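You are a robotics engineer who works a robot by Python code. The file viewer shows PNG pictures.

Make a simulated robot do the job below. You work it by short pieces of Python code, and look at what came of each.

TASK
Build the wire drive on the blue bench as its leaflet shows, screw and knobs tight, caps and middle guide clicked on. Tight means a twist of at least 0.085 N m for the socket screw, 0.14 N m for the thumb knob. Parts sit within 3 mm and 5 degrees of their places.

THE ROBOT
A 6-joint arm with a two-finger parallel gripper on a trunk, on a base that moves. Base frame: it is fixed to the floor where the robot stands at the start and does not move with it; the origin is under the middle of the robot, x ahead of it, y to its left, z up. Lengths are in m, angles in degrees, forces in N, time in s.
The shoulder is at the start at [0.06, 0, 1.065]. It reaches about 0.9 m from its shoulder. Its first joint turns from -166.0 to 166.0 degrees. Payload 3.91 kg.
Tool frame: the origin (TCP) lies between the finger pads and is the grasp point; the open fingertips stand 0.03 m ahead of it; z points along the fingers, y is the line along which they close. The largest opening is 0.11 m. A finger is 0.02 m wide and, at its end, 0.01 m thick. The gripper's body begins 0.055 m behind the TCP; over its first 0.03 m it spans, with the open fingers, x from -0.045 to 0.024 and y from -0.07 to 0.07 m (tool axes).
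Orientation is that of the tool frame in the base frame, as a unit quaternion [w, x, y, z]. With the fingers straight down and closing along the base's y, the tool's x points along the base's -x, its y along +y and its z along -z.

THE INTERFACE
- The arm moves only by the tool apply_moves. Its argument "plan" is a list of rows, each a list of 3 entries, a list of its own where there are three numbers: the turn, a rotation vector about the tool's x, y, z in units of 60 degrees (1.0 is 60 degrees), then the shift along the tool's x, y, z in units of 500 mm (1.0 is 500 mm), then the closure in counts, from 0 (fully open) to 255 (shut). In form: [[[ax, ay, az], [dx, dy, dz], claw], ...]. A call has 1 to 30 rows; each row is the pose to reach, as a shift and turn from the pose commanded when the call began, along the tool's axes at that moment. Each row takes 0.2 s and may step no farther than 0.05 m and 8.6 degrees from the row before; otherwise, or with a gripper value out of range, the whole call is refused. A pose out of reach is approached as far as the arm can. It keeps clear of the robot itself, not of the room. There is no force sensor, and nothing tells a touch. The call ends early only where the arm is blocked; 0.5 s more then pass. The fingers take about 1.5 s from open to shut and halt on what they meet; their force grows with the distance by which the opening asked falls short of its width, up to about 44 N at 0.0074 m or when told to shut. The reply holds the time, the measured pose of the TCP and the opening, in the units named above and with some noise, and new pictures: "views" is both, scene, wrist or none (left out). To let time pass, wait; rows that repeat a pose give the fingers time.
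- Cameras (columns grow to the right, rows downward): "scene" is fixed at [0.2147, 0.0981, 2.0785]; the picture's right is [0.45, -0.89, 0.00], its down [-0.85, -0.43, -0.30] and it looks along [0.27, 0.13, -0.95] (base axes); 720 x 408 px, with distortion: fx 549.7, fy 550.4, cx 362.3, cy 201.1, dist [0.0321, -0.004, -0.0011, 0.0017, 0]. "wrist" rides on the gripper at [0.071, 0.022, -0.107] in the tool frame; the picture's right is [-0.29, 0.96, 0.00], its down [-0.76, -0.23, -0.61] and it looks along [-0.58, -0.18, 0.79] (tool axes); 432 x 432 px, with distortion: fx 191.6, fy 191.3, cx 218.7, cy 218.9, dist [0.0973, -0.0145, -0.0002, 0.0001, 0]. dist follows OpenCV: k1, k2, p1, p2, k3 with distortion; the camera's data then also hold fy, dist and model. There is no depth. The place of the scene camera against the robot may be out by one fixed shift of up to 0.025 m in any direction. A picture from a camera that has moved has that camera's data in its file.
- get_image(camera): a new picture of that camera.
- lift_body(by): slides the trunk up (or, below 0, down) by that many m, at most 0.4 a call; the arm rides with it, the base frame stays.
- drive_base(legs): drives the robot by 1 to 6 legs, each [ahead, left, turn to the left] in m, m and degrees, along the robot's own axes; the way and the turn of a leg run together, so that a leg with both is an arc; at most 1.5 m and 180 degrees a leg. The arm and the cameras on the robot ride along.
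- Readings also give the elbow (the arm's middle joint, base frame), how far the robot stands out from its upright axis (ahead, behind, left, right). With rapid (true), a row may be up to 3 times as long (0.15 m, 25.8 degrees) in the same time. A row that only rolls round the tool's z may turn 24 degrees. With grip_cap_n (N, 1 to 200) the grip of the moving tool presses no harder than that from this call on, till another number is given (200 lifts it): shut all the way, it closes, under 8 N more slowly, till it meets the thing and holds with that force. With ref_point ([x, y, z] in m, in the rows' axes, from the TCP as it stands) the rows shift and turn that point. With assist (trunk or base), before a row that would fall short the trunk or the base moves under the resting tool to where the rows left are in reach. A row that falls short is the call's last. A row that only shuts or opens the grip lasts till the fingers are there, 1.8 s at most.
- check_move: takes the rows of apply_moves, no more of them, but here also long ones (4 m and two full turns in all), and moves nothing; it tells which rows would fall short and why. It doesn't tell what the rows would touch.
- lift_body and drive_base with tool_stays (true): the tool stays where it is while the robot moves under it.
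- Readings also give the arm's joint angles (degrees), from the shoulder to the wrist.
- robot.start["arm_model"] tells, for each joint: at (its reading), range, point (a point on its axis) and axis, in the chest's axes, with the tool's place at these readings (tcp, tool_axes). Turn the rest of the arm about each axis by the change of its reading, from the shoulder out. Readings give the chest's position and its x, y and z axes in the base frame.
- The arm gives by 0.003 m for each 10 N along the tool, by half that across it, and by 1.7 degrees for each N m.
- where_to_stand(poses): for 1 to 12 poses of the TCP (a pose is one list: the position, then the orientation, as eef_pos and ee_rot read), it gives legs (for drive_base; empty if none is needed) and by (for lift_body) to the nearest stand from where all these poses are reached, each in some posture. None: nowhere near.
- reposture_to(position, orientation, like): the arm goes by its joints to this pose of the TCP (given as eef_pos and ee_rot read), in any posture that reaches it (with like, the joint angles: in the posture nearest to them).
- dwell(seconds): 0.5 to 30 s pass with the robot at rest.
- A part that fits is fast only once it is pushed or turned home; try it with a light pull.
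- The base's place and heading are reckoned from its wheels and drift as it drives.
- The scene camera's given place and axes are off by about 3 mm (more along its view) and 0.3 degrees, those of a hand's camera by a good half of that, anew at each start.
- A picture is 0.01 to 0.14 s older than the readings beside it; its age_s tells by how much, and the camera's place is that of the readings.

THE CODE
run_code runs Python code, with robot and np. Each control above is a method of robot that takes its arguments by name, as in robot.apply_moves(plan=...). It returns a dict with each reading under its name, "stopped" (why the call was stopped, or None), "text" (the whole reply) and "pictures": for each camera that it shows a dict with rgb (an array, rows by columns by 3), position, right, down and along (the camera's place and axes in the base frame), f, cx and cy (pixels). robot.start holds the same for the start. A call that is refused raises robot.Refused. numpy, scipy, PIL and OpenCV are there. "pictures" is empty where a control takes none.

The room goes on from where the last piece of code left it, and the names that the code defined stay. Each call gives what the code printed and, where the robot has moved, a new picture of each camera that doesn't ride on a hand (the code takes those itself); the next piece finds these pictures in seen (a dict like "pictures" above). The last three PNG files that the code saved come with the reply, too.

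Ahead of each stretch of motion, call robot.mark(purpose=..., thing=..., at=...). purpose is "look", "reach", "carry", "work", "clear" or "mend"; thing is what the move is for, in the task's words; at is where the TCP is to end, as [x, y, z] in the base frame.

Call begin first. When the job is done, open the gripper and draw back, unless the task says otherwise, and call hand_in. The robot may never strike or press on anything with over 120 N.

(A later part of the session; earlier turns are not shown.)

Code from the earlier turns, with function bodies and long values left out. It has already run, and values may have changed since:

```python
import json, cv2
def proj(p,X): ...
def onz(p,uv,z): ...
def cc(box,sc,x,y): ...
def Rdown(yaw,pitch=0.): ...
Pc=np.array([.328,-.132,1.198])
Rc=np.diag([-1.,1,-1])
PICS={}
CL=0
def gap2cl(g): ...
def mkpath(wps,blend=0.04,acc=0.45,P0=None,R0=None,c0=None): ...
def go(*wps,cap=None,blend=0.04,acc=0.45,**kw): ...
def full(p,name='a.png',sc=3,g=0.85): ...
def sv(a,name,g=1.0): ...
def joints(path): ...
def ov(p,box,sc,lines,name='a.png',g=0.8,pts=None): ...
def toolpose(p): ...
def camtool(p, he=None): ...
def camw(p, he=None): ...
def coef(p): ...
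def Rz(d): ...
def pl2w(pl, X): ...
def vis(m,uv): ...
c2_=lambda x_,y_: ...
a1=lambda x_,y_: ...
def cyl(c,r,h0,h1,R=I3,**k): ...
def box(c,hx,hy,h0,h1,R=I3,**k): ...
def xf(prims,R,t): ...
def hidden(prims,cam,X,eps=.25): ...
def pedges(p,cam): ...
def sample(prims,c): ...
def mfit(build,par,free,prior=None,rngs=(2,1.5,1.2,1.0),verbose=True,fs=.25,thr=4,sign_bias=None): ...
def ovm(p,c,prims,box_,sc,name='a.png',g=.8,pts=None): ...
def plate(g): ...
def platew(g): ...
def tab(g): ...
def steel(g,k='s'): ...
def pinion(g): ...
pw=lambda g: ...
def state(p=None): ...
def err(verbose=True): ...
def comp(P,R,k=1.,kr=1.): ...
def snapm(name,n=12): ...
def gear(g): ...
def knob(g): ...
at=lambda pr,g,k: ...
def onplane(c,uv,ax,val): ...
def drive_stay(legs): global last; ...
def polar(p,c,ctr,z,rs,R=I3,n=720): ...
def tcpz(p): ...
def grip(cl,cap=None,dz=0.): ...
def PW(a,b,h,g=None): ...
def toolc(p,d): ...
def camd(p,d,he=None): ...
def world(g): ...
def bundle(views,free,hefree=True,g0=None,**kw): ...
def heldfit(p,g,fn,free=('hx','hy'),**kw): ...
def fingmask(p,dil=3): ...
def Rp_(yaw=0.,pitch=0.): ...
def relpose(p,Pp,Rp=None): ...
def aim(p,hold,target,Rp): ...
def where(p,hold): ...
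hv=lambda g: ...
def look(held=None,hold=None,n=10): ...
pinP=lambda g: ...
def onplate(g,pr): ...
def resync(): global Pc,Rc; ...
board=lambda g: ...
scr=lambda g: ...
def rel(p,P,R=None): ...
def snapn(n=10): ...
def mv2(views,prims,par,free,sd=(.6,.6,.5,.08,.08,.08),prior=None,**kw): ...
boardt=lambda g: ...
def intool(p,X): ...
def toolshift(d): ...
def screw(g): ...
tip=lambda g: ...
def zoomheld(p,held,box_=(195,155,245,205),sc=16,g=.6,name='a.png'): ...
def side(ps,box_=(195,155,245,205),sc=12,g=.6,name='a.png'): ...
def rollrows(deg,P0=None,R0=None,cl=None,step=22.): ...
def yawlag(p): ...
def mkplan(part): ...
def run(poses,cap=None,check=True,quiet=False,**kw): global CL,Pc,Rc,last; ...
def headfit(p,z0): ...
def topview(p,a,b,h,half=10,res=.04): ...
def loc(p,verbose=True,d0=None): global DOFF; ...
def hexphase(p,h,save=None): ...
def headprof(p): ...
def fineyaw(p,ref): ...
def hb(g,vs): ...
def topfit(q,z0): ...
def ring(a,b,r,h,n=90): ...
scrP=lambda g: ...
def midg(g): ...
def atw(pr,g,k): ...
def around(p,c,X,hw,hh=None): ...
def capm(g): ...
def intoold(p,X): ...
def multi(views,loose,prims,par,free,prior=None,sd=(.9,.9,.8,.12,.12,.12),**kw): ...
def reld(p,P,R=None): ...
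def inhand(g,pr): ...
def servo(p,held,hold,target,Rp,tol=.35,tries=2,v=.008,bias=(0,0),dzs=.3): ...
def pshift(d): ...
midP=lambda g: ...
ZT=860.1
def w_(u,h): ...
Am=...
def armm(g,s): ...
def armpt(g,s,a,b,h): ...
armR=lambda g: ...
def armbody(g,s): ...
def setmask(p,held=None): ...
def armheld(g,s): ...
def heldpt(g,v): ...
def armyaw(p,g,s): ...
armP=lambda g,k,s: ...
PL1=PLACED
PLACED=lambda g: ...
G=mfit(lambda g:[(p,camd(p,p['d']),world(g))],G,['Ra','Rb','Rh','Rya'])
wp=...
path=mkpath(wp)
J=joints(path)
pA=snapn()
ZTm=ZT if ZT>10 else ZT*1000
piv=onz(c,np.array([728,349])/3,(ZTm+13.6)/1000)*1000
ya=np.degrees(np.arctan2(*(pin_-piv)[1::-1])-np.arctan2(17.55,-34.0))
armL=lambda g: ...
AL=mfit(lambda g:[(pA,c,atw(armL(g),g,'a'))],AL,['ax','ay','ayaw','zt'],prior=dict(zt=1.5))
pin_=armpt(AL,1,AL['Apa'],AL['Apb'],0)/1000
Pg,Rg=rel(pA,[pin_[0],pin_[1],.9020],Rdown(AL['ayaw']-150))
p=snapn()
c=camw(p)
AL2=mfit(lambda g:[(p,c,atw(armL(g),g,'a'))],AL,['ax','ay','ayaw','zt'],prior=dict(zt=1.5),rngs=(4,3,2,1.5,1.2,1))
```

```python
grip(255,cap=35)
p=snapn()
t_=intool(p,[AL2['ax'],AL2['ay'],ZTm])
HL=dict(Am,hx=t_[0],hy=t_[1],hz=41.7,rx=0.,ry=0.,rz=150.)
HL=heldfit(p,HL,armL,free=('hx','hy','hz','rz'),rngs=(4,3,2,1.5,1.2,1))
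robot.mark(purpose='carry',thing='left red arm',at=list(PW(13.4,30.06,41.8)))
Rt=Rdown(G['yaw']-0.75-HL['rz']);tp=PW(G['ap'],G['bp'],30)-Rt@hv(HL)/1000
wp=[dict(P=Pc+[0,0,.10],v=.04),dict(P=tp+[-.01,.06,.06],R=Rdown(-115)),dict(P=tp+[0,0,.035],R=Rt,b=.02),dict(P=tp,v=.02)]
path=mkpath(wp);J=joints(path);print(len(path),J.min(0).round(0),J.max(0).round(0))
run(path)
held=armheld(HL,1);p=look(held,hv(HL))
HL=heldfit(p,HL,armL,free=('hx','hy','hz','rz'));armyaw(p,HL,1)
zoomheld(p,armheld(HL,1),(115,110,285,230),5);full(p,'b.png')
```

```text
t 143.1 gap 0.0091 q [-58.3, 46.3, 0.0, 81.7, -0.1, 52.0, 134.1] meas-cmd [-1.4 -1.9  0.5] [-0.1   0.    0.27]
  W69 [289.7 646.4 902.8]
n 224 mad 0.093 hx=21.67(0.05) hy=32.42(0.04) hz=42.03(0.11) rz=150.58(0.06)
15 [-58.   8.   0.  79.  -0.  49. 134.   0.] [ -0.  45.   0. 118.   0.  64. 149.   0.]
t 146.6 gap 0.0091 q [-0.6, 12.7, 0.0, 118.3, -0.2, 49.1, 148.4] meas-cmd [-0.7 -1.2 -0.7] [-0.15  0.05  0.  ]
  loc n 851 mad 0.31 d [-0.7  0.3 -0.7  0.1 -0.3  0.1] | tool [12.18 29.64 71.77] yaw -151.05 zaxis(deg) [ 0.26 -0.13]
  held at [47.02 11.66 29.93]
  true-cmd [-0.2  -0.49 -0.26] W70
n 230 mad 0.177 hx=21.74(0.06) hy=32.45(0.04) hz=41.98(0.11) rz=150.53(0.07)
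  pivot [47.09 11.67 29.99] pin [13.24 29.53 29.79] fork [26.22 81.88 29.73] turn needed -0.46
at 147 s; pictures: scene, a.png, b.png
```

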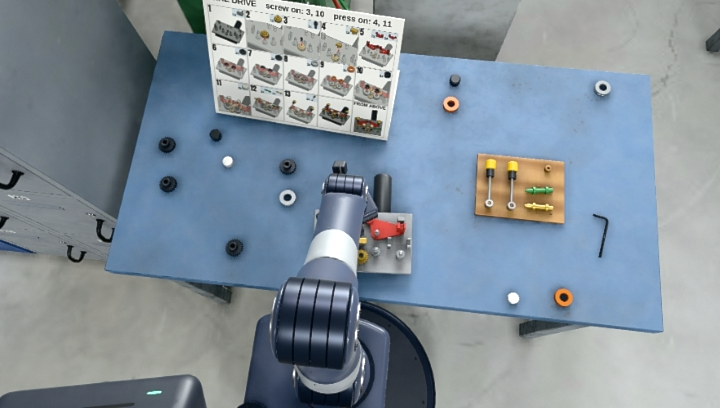

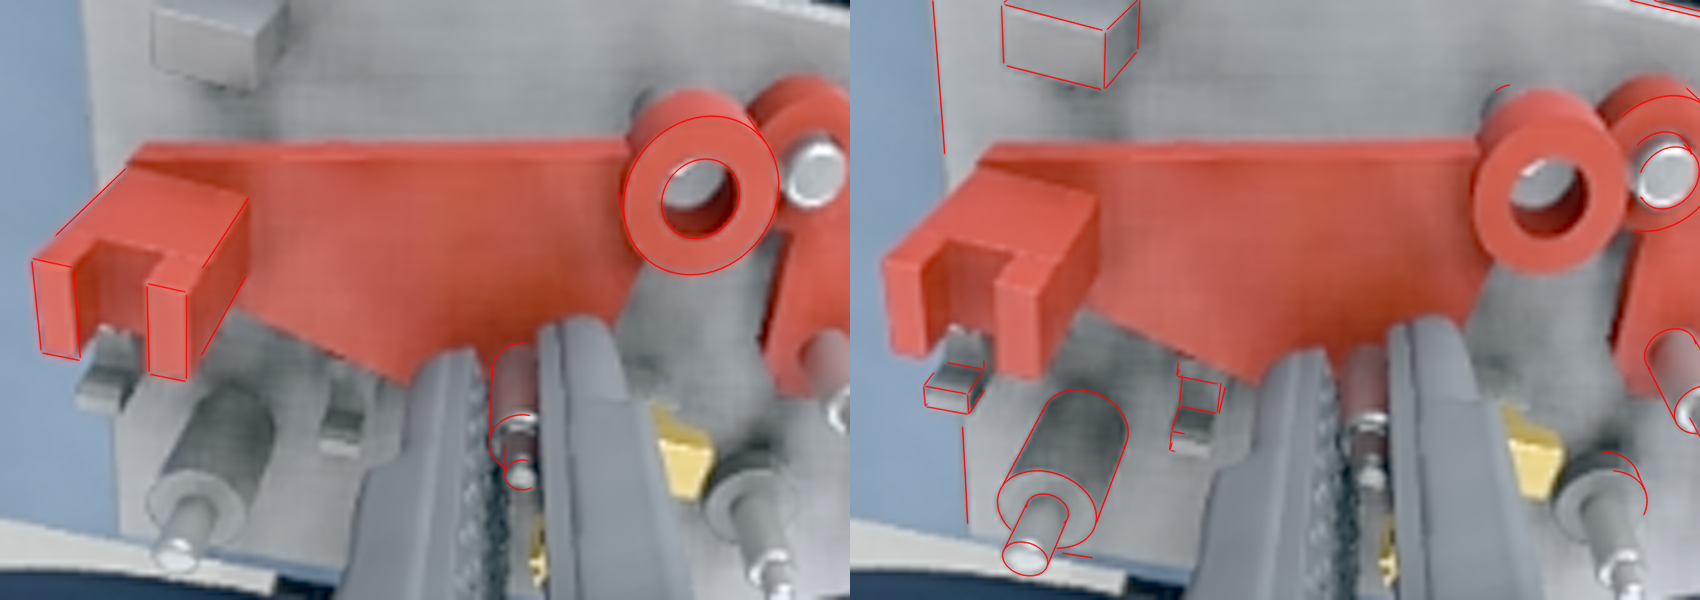

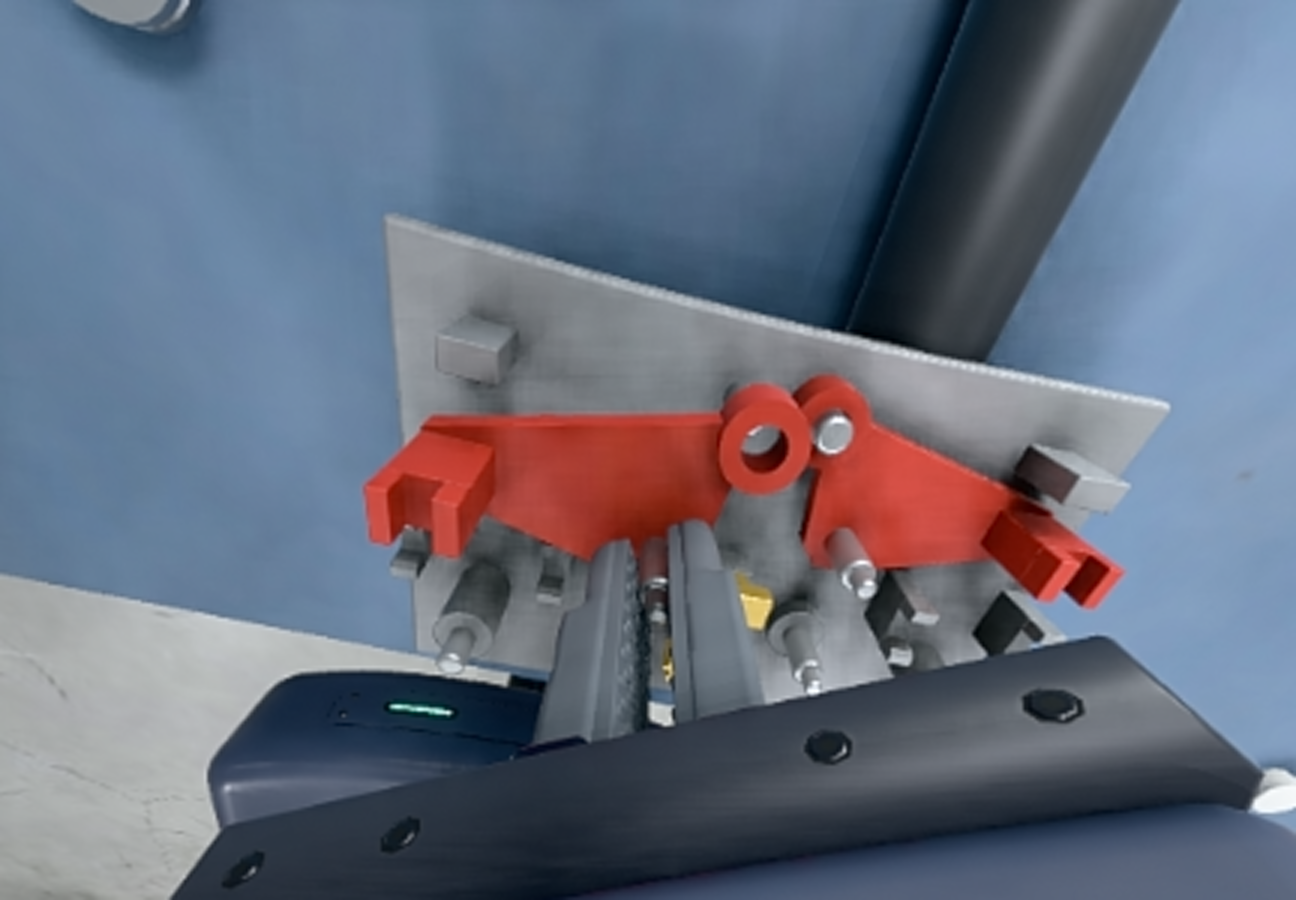

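```python
P,R=aim(p,hv(HL),[G['ap'],G['bp'],15.5],Rz(-.3)@p['Rp'])
go(dict(P=P+[0,0,.007],R=R,v=.012,b=.003),dict(P=P,v=.008))
p=look(held,hv(HL))
Hb=heldfit(p,HL,armL,free=('hx','hy','hz','rz'));armyaw(p,Hb,1)
zoomheld(p,armheld(HL,1),(115,110,285,230),5)
```

```text
t 148.0 gap 0.0091 q [-0.4, 14.9, 0.0, 119.3, 0.1, 45.9, 148.2] meas-cmd [-0.  -0.9  0.2] [0.05 0.15 0.2 ]
  loc n 763 mad 0.26 d [-0.7  0.3 -1.3  0.2 -0.3  0.2] | tool [11.85 29.69 56.92] yaw -151.33 zaxis(deg) [0.25 0.06]
  held at [46.68 11.7  15.07]
  true-cmd [-0.46 -1.02 -0.63] W71
n 234 mad 0.160 hx=21.77(0.06) hy=32.40(0.04) hz=41.95(0.11) rz=150.48(0.06)
  pivot [46.68 11.76 15.1 ] pin [12.93 29.81 14.97] fork [26.21 82.08 15.09] turn needed -0.14
at 148 s; pictures: scene, a.png
```

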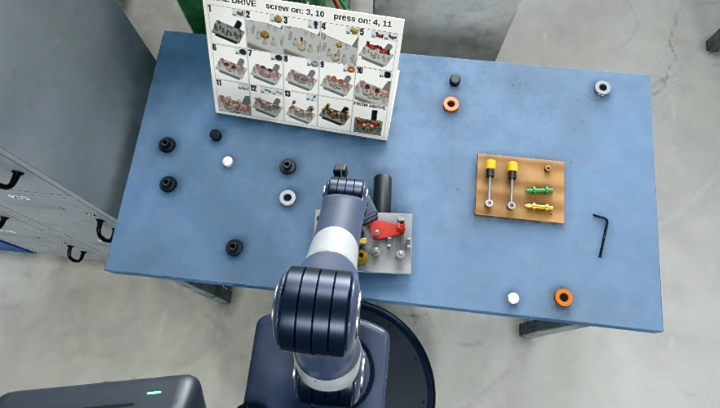

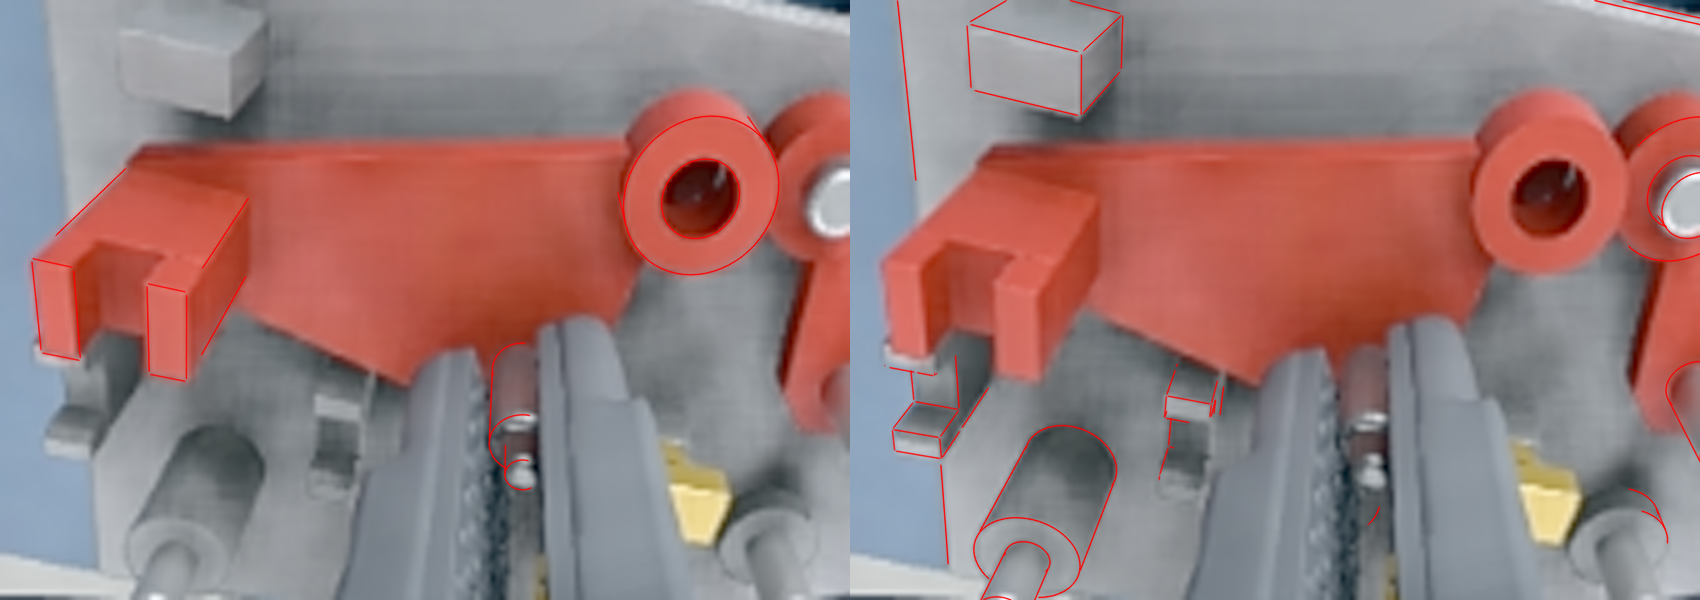

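```python
P,R=aim(p,hv(HL),[G['ap'],G['bp'],-.7],p['Rp'])
go(dict(P=P,R=R,v=.012))
p=look(held,hv(HL))
Hb=heldfit(p,HL,armL,free=('hx','hy','hz','rz'));armyaw(p,Hb,1)
zoomheld(p,armheld(HL,1),(115,110,285,230),5)
```

```text
t 148.8 gap 0.0091 q [-0.6, 17.4, 0.0, 120.1, 0.0, 42.6, 148.4] meas-cmd [ 1.8 -1.5 -0.5] [-0.05  0.1   0.2 ]
  loc n 705 mad 0.27 d [-1.   0.4 -0.9  0.2 -0.4  0.2] | tool [12.38 30.2  41.16] yaw -151.22 zaxis(deg) [ 0.14 -0.06]
  held at [47.16 12.18 -0.72]
  true-cmd [-0.19 -0.89 -0.62] W72
n 221 mad 0.169 hx=21.81(0.06) hy=32.45(0.04) hz=41.93(0.11) rz=150.56(0.06)
  pivot [47.22 12.22 -0.67] pin [13.4  30.15 -0.77] fork [26.5  82.47 -0.8 ] turn needed -0.33
at 149 s; pictures: scene, a.png
```

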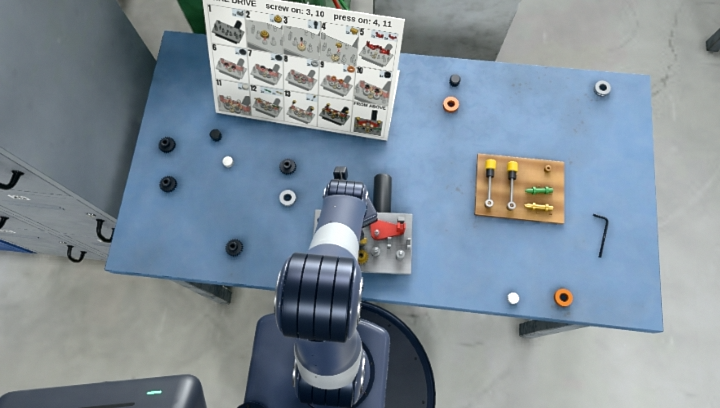

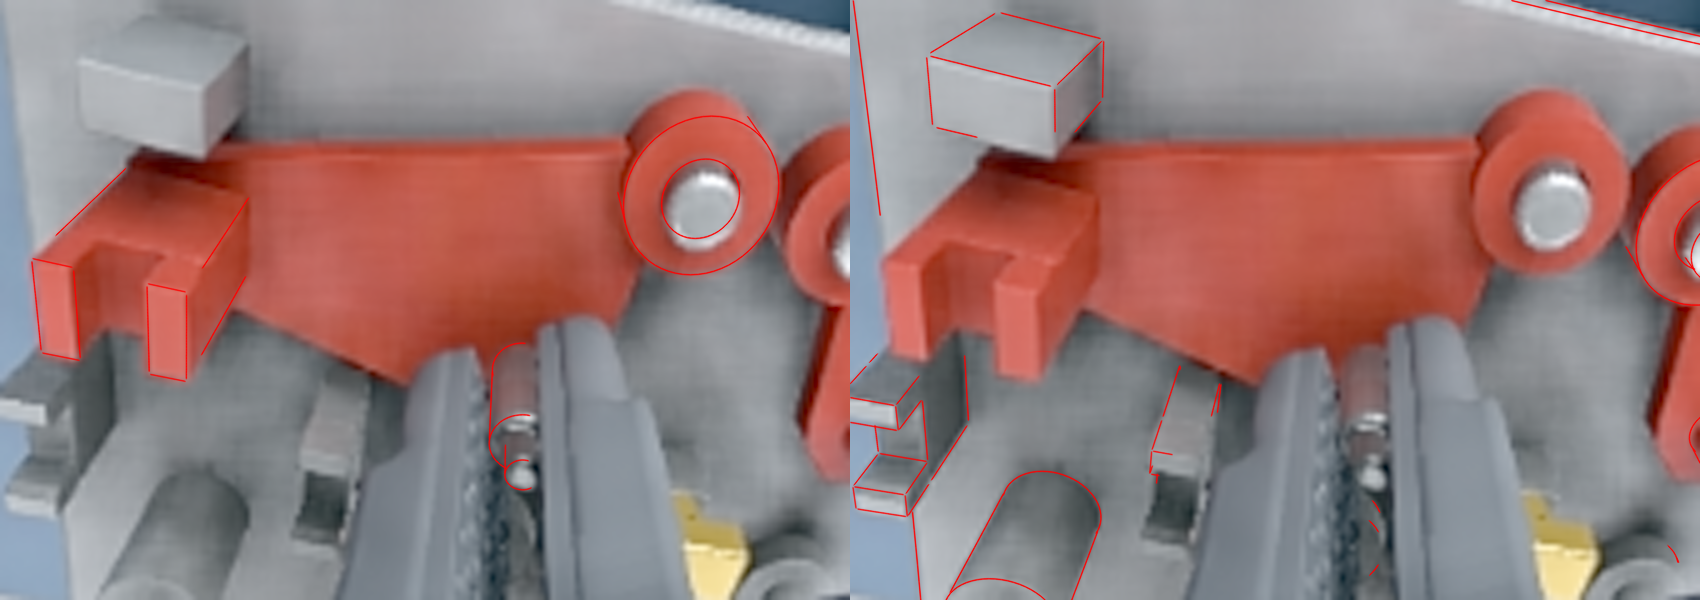

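```python
robot.mark(purpose='clear',thing='left red arm',at=list(Pc+[0,0,.06]))
run([(Pc,Rc,gap2cl(.020))],quiet=True)
go(dict(P=Pc+[0,0,.06],v=.03))
G.update(La=G['ap'],Lb=G['bp'],Lh=-.9,Lya=-.7)
PLACED=lambda g:PL1(g)+armP(g,'R',-1)+armP(g,'L',1)
p=look();pArms=p
G=mfit(lambda g:[(p,camd(p,p['d']),world(g))],G,['Ra','Rb','Rh','Rya','La','Lb','Lh','Lya'])
ovm(p,camd(p,p['d']),world(G),(130,90,370,240),6)
c=camw(pA)
x=onz(c,np.array([1021,349])/3,(ZTm+22)/1000)*1000
Gm=dict(gr=17.,gh1=10.,gh2=22.,ghr=9.,gri=5.4,gx=x[0],gy=x[1],zt=ZTm-.8)
Gm=mfit(lambda g:[(pA,c,atw(gear(g),g,'g'))],Gm,['gx','gy','ghr','gri','gh1'],prior=dict(gh1=2))
ovm(pA,c,atw(gear(Gm),Gm,'g'),(300,80,370,145),14,'b.png',g=.6)
rs=np.arange(14,22,.1);im,uv=polar(pA,c,np.array([Gm['gx'],Gm['gy'],Gm['zt']]),Gm['gh1'],rs,n=1440)
sv(cv2.resize(im,None,fx=1,fy=3),'c.png',.7)
s=im[35:50].mean((0,2));F=abs(np.fft.rfft(s-s.mean()));print(np.argsort(-F)[:8],F[20:30].round(0))
```

```text
t 150.8 gap 0.0197 q [-0.6, 9.1, 0.0, 115.8, 0.0, 55.3, 148.4] meas-cmd [ 0.7 -1.  -2.2] [-0.05  0.1   0.3 ]
  loc n 1548 mad 0.26 d [-2.  -0.5  0.2  0.1 -0.2  0.1] | tool [ 12.82  29.92 100.91] yaw -151.19 zaxis(deg) [0.04 0.03]
  true-cmd [ 0.24 -1.17 -0.87] W73
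n 1547 mad 0.172 Ra=47.12(0.09) Rb=-11.97(0.12) Rh=-0.62(0.24) Rya=1.81(0.10) La=47.16(0.09) Lb=12.08(0.05) Lh=-0.42(0.23) Lya=-0.73(0.09)
n 123 mad 0.118 gx=389.28(0.07) gy=703.65(0.05) ghr=9.25(0.05) gri=5.51(0.07) gh1=9.66(0.53)
[24  1 22 25 23  4  3 27] [ 1750.  2617.  7782.  4894. 23149.  5914.  2012.  2838.  1489.   414.]
at 151 s; pictures: scene, a.png, b.png, c.png
```

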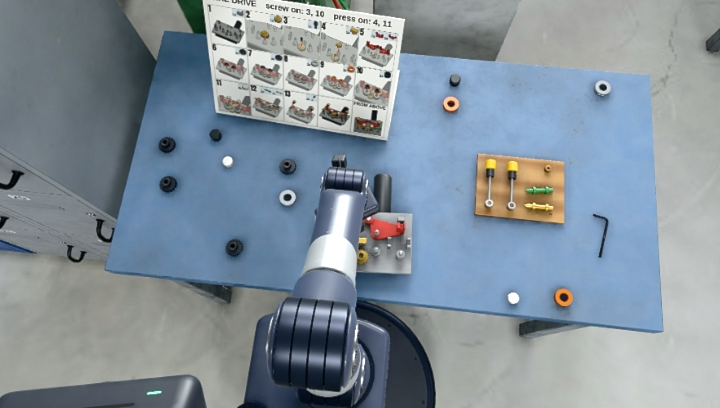

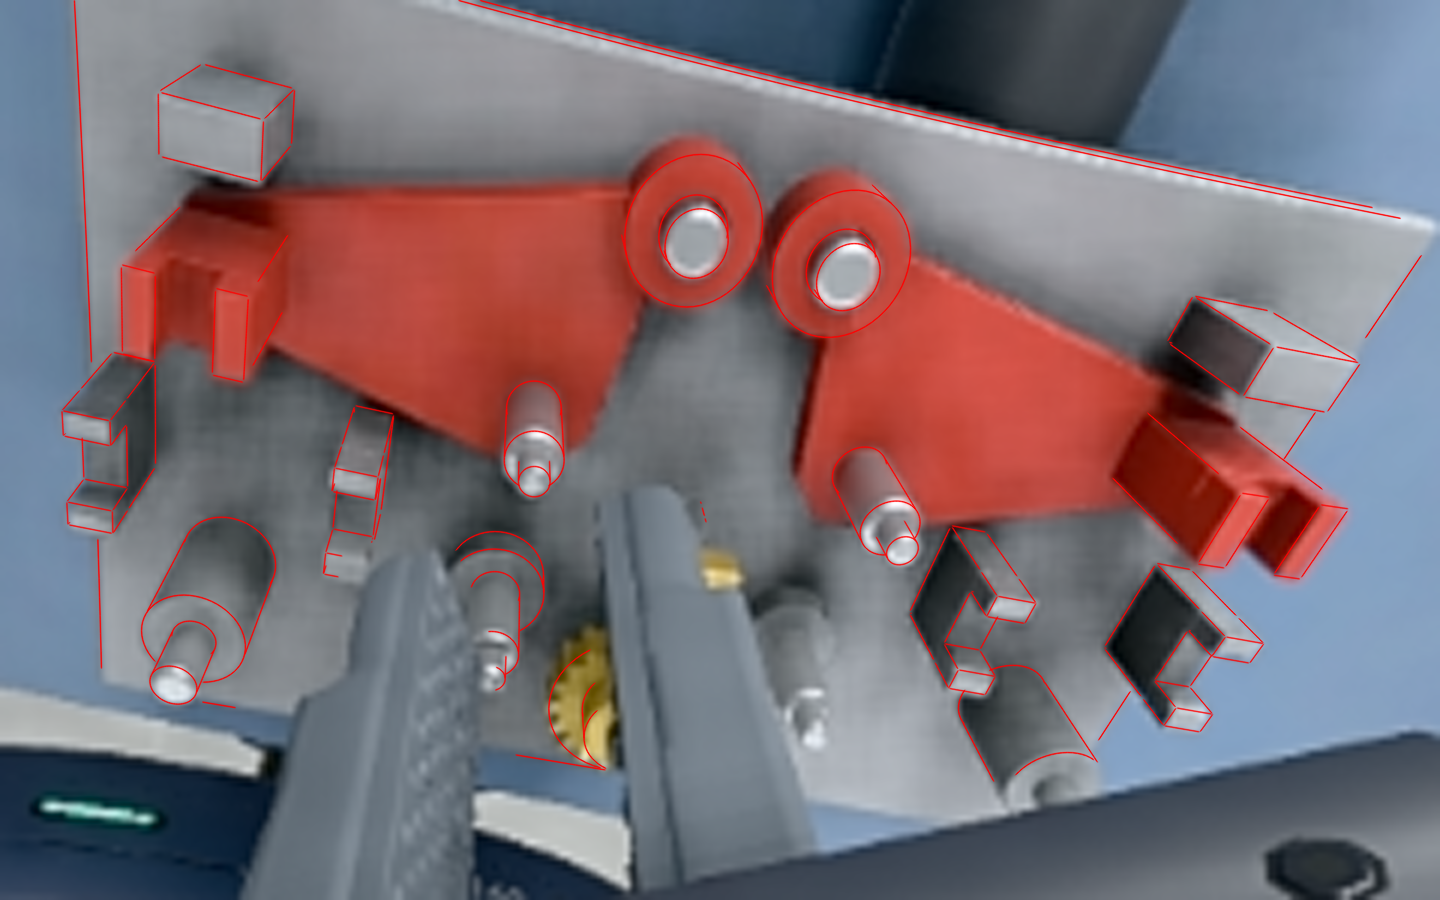

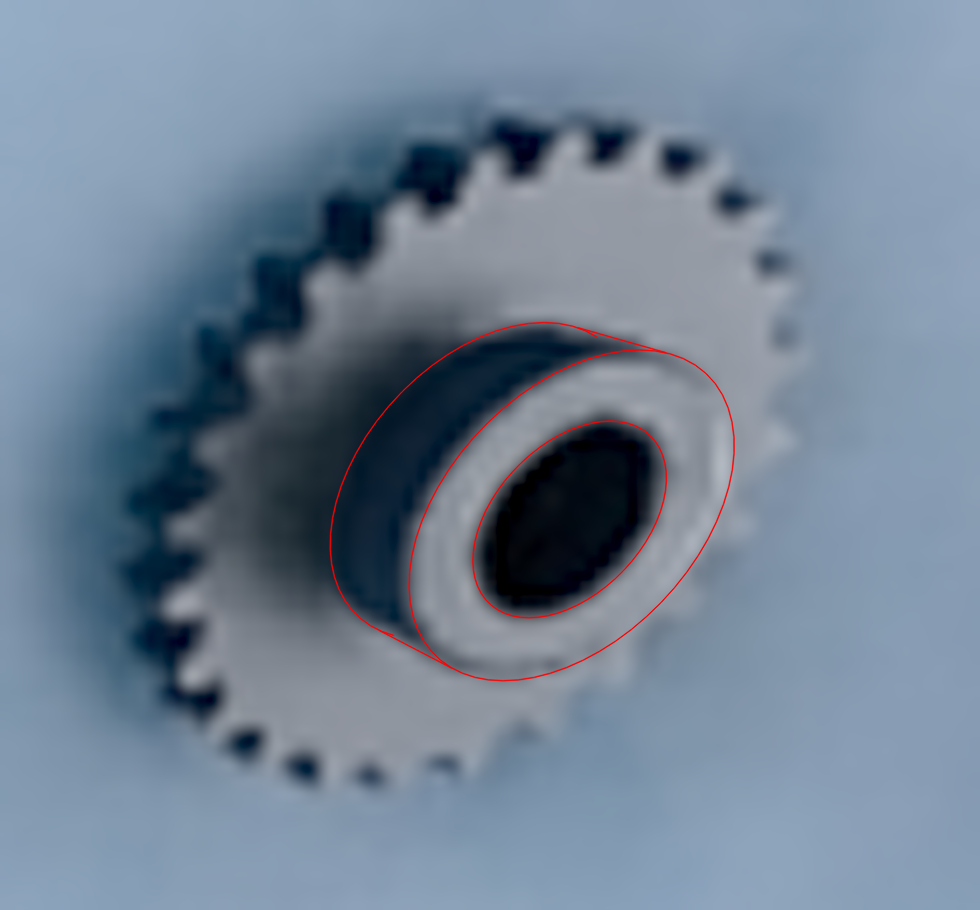

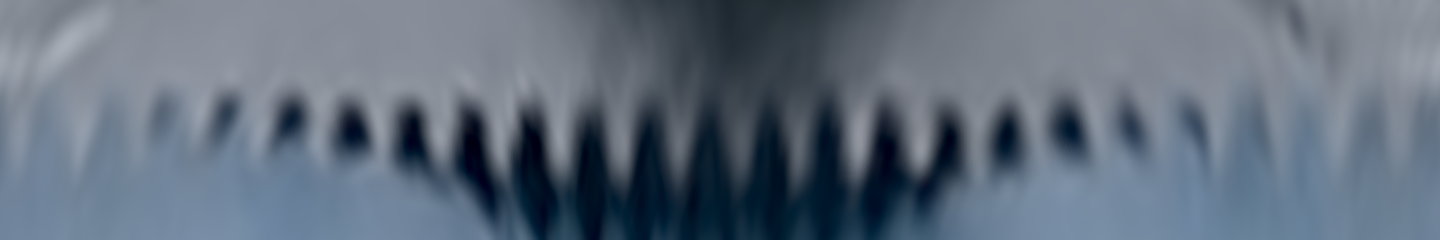

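```python
def score(p,c,prims):
    t,n_,ok,wt,_=mfit.ms[0];uv=proj(c,np.concatenate(sample(prims,c)[0])/1000)
    if len(uv)!=len(t): return 0
    r=((uv-t)*n_).sum(1)[ok];return (wt[ok]*np.exp(-(r/.4)**2)).sum()
def findpart(p,fn,g,k,span=4.,step=4.,extra=(),prior=None,c=None,verbose=True):
    c=camw(p) if c is None else c
    if 'gm' not in p: setmask(p)
    best=None
    for dx in np.arange(-span,span+.1,step):
        for dy in np.arange(-span,span+.1,step):
            g0=dict(g);g0[k+'x']+=dx;g0[k+'y']+=dy
            try: g1=mfit(lambda g:[(p,c,atw(fn(g),g,k))],g0,[k+'x',k+'y'],rngs=(3,2,1.5,1.2),verbose=False)
            except Exception as e: continue
            s=score(p,c,atw(fn(g1),g1,k))
            if best is None or s>best[0]: best=(s,g1)
    return mfit(lambda g:[(p,c,atw(fn(g),g,k))],best[1],[k+'x',k+'y']+list(extra),prior=prior,rngs=(1.5,1.2,1.),verbose=verbose)
def showpart(p,fn,g,k,hw=35,sc=12,name='a.png',gam=.6,c=None):
    c=camw(p) if c is None else c
    ovm(p,c,atw(fn(g),g,k),around(p,c,[g[k+'x'],g[k+'y'],g['zt']+10],hw),sc,name,g=gam)
robot.mark(purpose='reach',thing='black gear',at=[.326,.490,.9026])
wp=[dict(P=Pc+[-.03,.05,.01],R=Rdown(-112)),dict(P=[.328,.487,.965],R=Rdown(-66),cl=gap2cl(.034))]
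path=mkpath(wp);J=joints(path);print(len(path),J.min(0).round(0),J.max(0).round(0))
run(path)
p=snapn();g1=findpart(p,gear,dict(Gm,gx=326.,gy=490.,zt=ZTm-.8),'g',extra=['ghr','gri','gh1'],prior=dict(gh1=1));showpart(p,gear,g1,'g');p1=p
```

```text
10 [-47.   7.   0. 108.   0.  49. 134.   0.] [ -2.  23.   0. 116.   0.  57. 148.   0.]
t 153.4 gap 0.034 q [-47.1, 22.1, 0.0, 108.6, -0.2, 49.3, 133.8] meas-cmd [-1.7 -1.8  0.3] [-0.12 -0.19  0.08]
  W74 [325.7 485.3 967.2]
n 133 mad 0.089 gx=327.14(0.07) gy=489.85(0.09) ghr=9.20(0.07) gri=5.33(0.09) gh1=10.04(0.52)
at 153 s; pictures: scene, a.png
```

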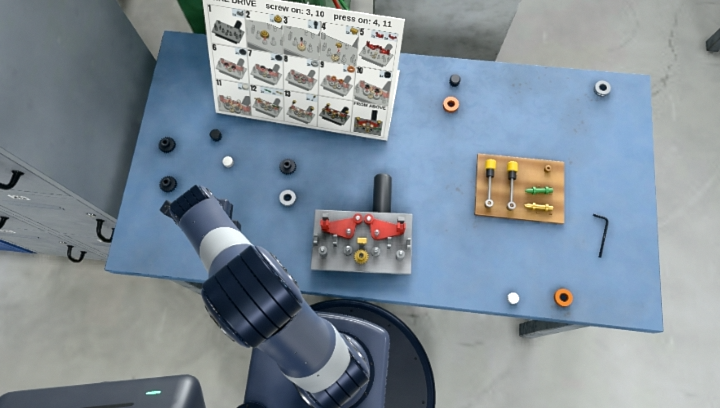

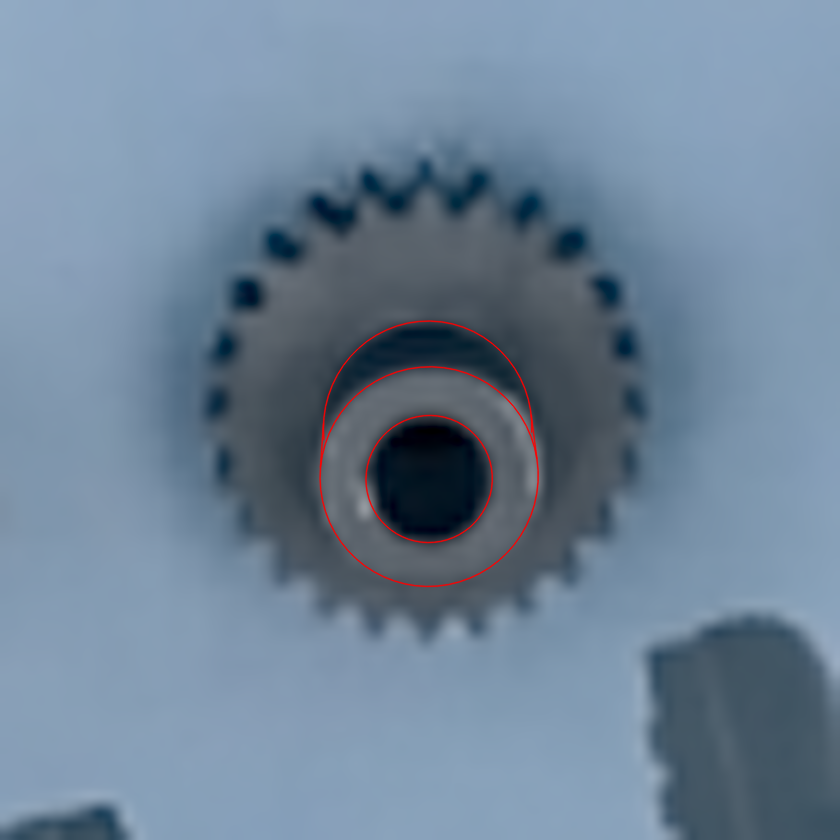

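```python
def down(p,x,y,z,cl=None,R=None,v=.025,up=.03):
    Pg,Rg=rel(p,[x/1000,y/1000,z/1000],R);Pg[2]=z/1000
    cl=CL if cl is None else cl
    if Pc[2]-Pg[2]>up+.01: go(dict(P=Pg+[0,0,up],R=Rg,cl=cl,b=.012),dict(P=Pg,v=v))
    else: go(dict(P=Pg,R=Rg,cl=cl,v=v))
down(p1,g1['gx'],g1['gy'],902.3,gap2cl(.030))
p=snapn();g2=findpart(p,gear,dict(g1,zt=ZTm),'g',extra=['ghr','gri','gh1'],prior=dict(gh1=1));showpart(p,gear,g2,'g',hw=45,sc=10);print(intool(p,[g2['gx'],g2['gy'],g2['zt']]));p2=p
```

```text
t 154.6 gap 0.03 q [-47.0, 31.8, 0.0, 110.0, -0.2, 38.2, 133.8] meas-cmd [ 1.4 -1.3 -0.8] [-0.32 -0.07  0.08]
  W75 [329.6 489.9 901.2]
n 108 mad 0.087 gx=328.09(0.06) gy=490.27(0.07) ghr=9.27(0.06) gri=5.34(0.08) gh1=10.26(0.50)
[ 1.0553 -1.2881 41.1172]
at 155 s; pictures: scene, a.png
```

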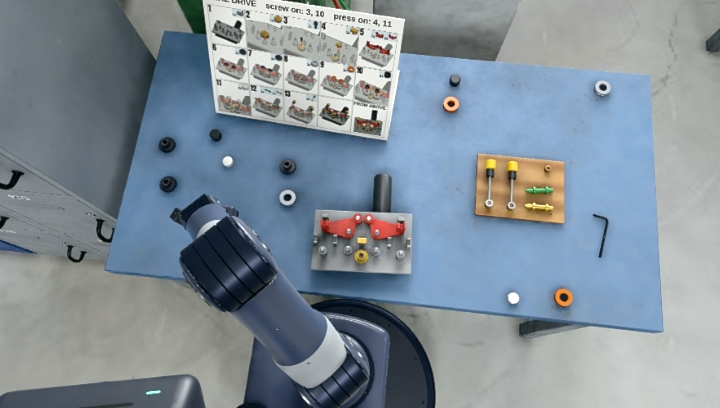

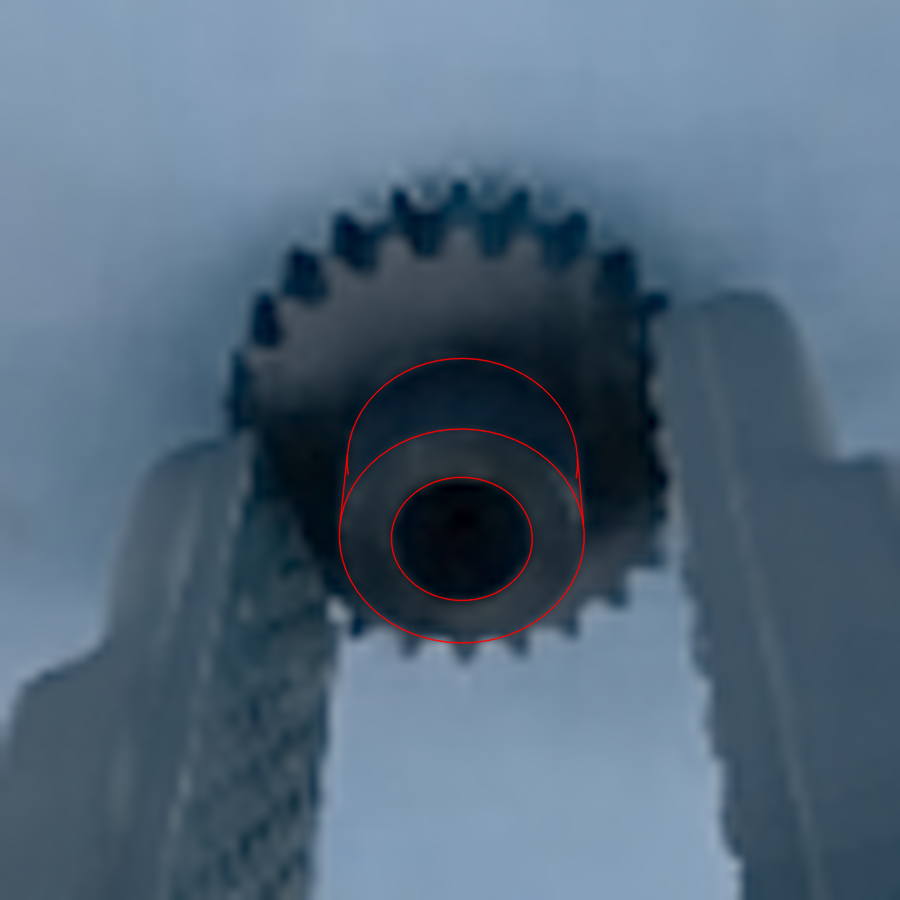

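```python
from scipy.optimize import least_squares
c=camw(p2);bx=around(p2,c,[g2['gx'],g2['gy'],g2['zt']+10],45)
bot=[(262,295),(298,249),(344,213),(400,188),(460,181),(521,188),(579,211),(625,247),(665,297)]
top=[(355,636),(407,658),(464,665),(521,656),(574,636),(623,605)]
B=np.array([cc(bx,10,*u) for u in bot]);T=np.array([cc(bx,10,*u) for u in top])
XB=onz(c,B,ZTm/1000)*1000;an=np.degrees(np.arctan2(XB[:,1]-g2['gy'],XB[:,0]-g2['gx']));print(an,np.hypot(XB[:,0]-g2['gx'],XB[:,1]-g2['gy']))
XT=onz(c,T,(ZTm+10)/1000)*1000;an2=np.degrees(np.arctan2(XT[:,1]-g2['gy'],XT[:,0]-g2['gx']));print(an2,np.hypot(XT[:,0]-g2['gx'],XT[:,1]-g2['gy']))
kb=np.round((an-an[4])/15);kt=np.round((an2-an[4])/15)
def f(x):
    cx,cy,r,ph,h=x
    a=np.radians(ph+15*kb);b=np.radians(ph+15*kt)
    return np.r_[(proj(c,np.c_[cx+r*np.cos(a),cy+r*np.sin(a),np.full(len(a),ZTm)]/1000)-B).ravel(),(proj(c,np.c_[cx+r*np.cos(b),cy+r*np.sin(b),np.full(len(b),ZTm+h)]/1000)-T).ravel()]
s=least_squares(f,[g2['gx'],g2['gy'],20,an[4],10]);print(s.x,np.abs(s.fun).mean())
g3=mfit(lambda g:[(p2,c,atw(gear(g),g,'g'))],dict(g2,gx=s.x[0],gy=s.x[1]),['gh2','ghr','gri','gh1'],rngs=(1.5,1.2,1))
```

```text
[155.6407 140.5913 126.0911 111.4263  97.2908  82.9283  68.1202  53.803   37.4902] [18.9923 18.9522 19.0553 19.2489 19.1972 19.2262 19.2126 19.074  19.1696]
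[-112.3867  -97.532   -82.7522  -67.8181  -52.8856  -37.4348] [18.9086 19.3664 19.4813 19.2178 19.0633 19.0881]
[328.1001 490.8005  18.7158  97.2542  11.4798] 0.12104222320525934
n 108 mad 0.103 gh2=22.90(0.13) ghr=9.21(0.06) gri=5.29(0.08) gh1=11.26(0.54)
at 155 s; pictures: none, as the robot has not moved
```

```python
Gm.update(gh1=10.4,gh2=22.4,ghr=9.22,gri=5.32,gr=17.)
grip(255,cap=25)
p=snapn();zs=[p2['position'][2],p['position'][2]]
hz=(toolpose(p2)[0][2]+toolpose(p)[0][2])/2*1000-ZTm;print(hz)
Hg=dict(Gm,hx=.8,hy=0.,hz=hz,rx=0.,ry=0.,rz=0.)
Hg=heldfit(p,Hg,gear)
def gearheld(g): return inhand(g,gear(g)+[cyl((0,0),20.,0,g['gh1'],use='',wt=0)])
robot.mark(purpose='carry',thing='black gear',at=list(PW(G['a1'],-G['b1'],8+hz)))
Rt=Rdown(G['yaw']-90);tp=PW(G['a1'],-G['b1'],43)-Rt@hv(Hg)/1000
wp=[dict(P=Pc+[0,0,.115],v=.04),dict(P=tp+[0,0,.035],R=Rt,b=.025),dict(P=tp,v=.02)]
run(mkpath(wp))
held=gearheld(Hg);p=look(held,hv(Hg))
Hb=heldfit(p,Hg,gear)
zoomheld(p,inhand(Hg,gear(Hg)),(180,130,300,230),7);full(p,'b.png')
```

```text
t 155.9 gap 0.0176 q [-47.0, 31.8, 0.0, 110.0, 0.0, 38.2, 133.7] meas-cmd [-0.  -2.2 -0.4] [-0.03  0.16 -0.17]
  W76 [329.  490.6 902.3]
41.64457564957161
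n 66 mad 0.081 hx=1.21(0.09) hy=0.28(0.10)
t 158.8 gap 0.0176 q [13.5, 7.5, 0.0, 121.6, -0.2, 51.0, 72.8] meas-cmd [-0.7 -2.4 -2.1] [-0.19  0.12  0.34]
  loc n 1186 mad 0.28 d [ 0.4 -0.7 -0.9 -0.   0.   0.1] | tool [-24.71 -31.82  83.23] yaw -89.63 zaxis(deg) [-0.19 -0.16]
  held at [-24.58 -30.72  41.58]
  true-cmd [-0.91 -0.55 -1.41] W77
n 71 mad 0.091 hx=1.19(0.07) hy=0.26(0.08)
at 159 s; pictures: scene, a.png, b.png
```

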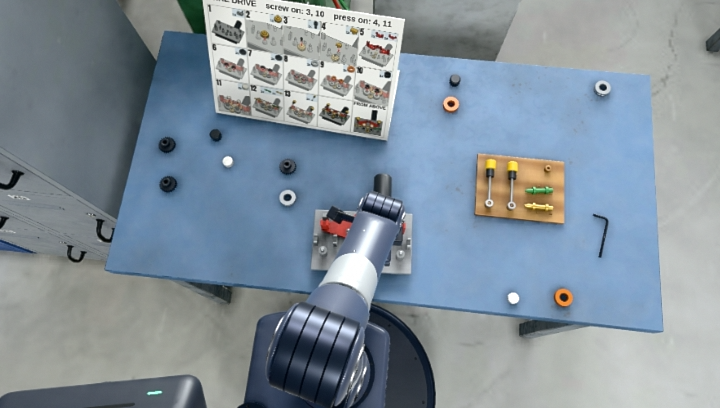

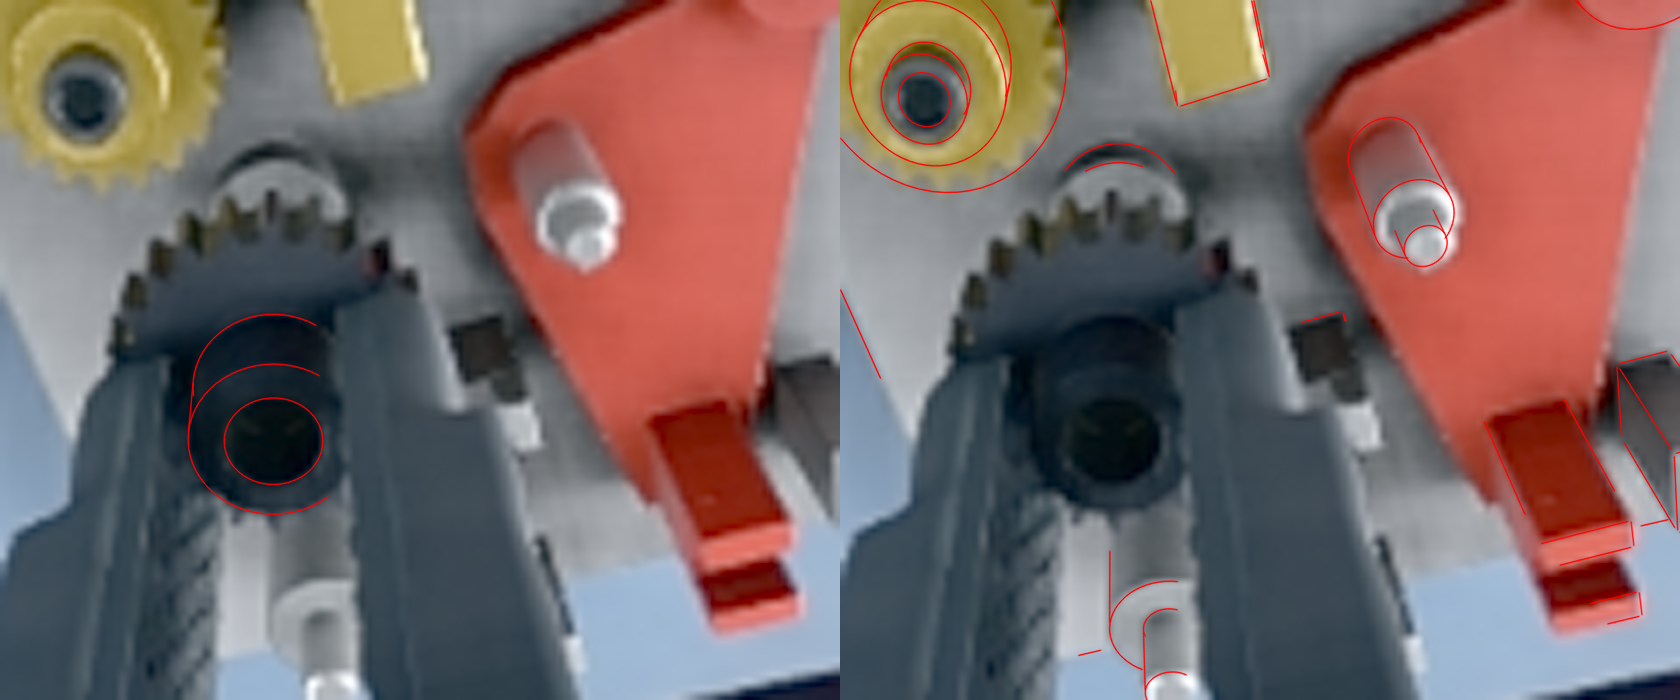

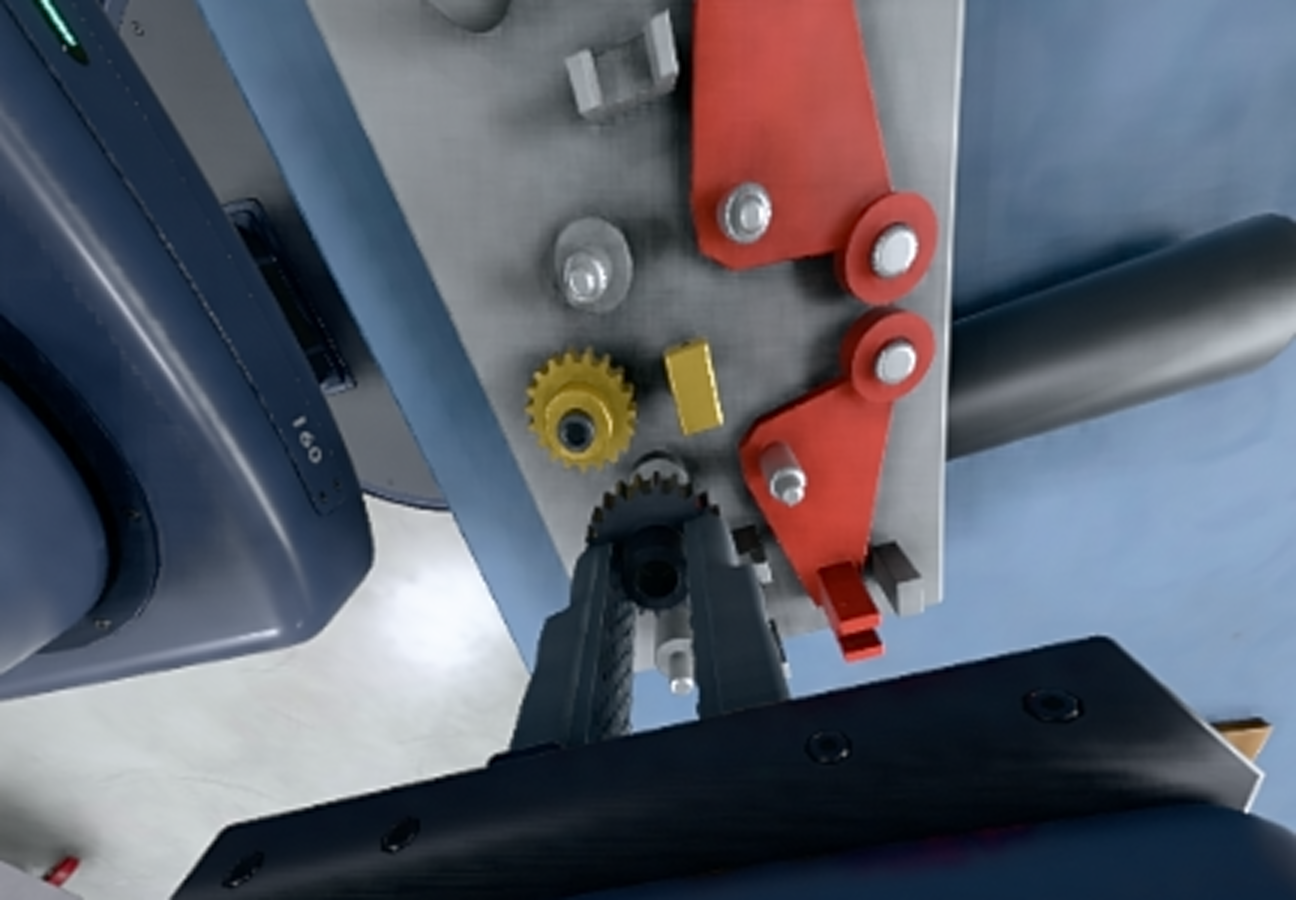

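```python
def phase(p,c,ctr,R,z,rs,N,fn,mid=None,half=180,name=None,mask=None):
    im,uv=polar(p,c,np.asarray(ctr,float),z,np.asarray(rs,float),R,n=1440);th=np.arange(1440)*.25
    s=fn(im).mean(0);w=np.ones(1440)
    if mid is not None:
        d=(th-mid+180)%360-180;w=np.where(abs(d)<half,np.cos(np.pi*d/2/half)**.5 if half<180 else 1,0) if half<180 else w
        w=np.nan_to_num(w)
    if mask is not None: w=w*vis(mask,uv[len(rs)//2])
    k=int(1440/N);sm=np.convolve(np.r_[s,s,s],np.ones(k)/k,'same')[1440:2880]
    z_=((s-sm)*w*np.exp(1j*N*np.radians(th))).sum()/w.sum()
    return (np.degrees(np.angle(z_))/N)%(360/N),abs(z_)
RP=Rz(G['yaw'])
def pinphase(p,**k): return phase(p,camd(p,p['d']),PW(G['pa'],G['pb'],0)*1000,RP,18.,np.arange(14.2,15.3,.2),19,lambda im:im[...,0]+im[...,1]-2*im[...,2],**k)
def heldphase(p,H):
    R=np.diag([-1.,1,-1]);c=camtool(p);cp=R.T@(np.asarray(c['position'])*1000-hv(H));mid=np.degrees(np.arctan2(cp[1],cp[0]))
    return phase(p,c,hv(H),R,0.,np.arange(18.,19.3,.2),24,lambda im:-im.mean(-1),mid,45)
import warnings;warnings.filterwarnings('ignore')
print('pinion',pinphase(p),[pinphase(p,mid=m,half=50) for m in (0,90,180,270)])
print('held',heldphase(p,Hg),heldphase(PICS['W76'],Hg),'bench',(97.25-(-66.1))%15)
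def teeth(c,N,ph,r0,r1,h,wb=.33,wt_=.08):
    a=np.radians(ph+360/N*(np.arange(N)[:,None]+np.array([-wb,-wt_,wt_,wb]))).ravel();r=np.tile([r0,r1,r1,r0],N)
    X=np.c_[c[0]+r*np.cos(a),c[1]+r*np.sin(a),np.full(len(a),h)];return np.r_[X,X[:1]]
pw=lambda X:pl2w([G['x'],G['y'],G['z'],G['yaw']],X)
php=pinphase(p)[0];phh=heldphase(p,Hg)[0]
L1=proj(camd(p,p['d']),pw(teeth((G['pa'],G['pb']),19,php,13,15.7,18)))
L2=proj(camtool(p),(teeth((0,0),24,phh,16.8,19.5,Hg['gh1'])@np.diag([-1.,1,-1])+hv(Hg))/1000)
ov(p,(170,110,250,200),12,[L1,L2],'a.png',g=.6);
```

```text
pinion (np.float64(5.558316573360015), np.float64(11.767631955524244)) [(np.float64(6.768408824964035), np.float64(7.33047208914546)), (np.float64(5.503239441595731), np.float64(10.958929311186685)), (np.float64(5.212159195284735), np.float64(16.30199191564157)), (np.float64(5.322901649236155), np.float64(13.282723910267523))]
held (np.float64(13.648352609780494), np.float64(13.908662625927875)) (np.float64(14.231141608526027), np.float64(5.498600695000041)) bench 13.349999999999994
at 159 s; pictures: a.png
```

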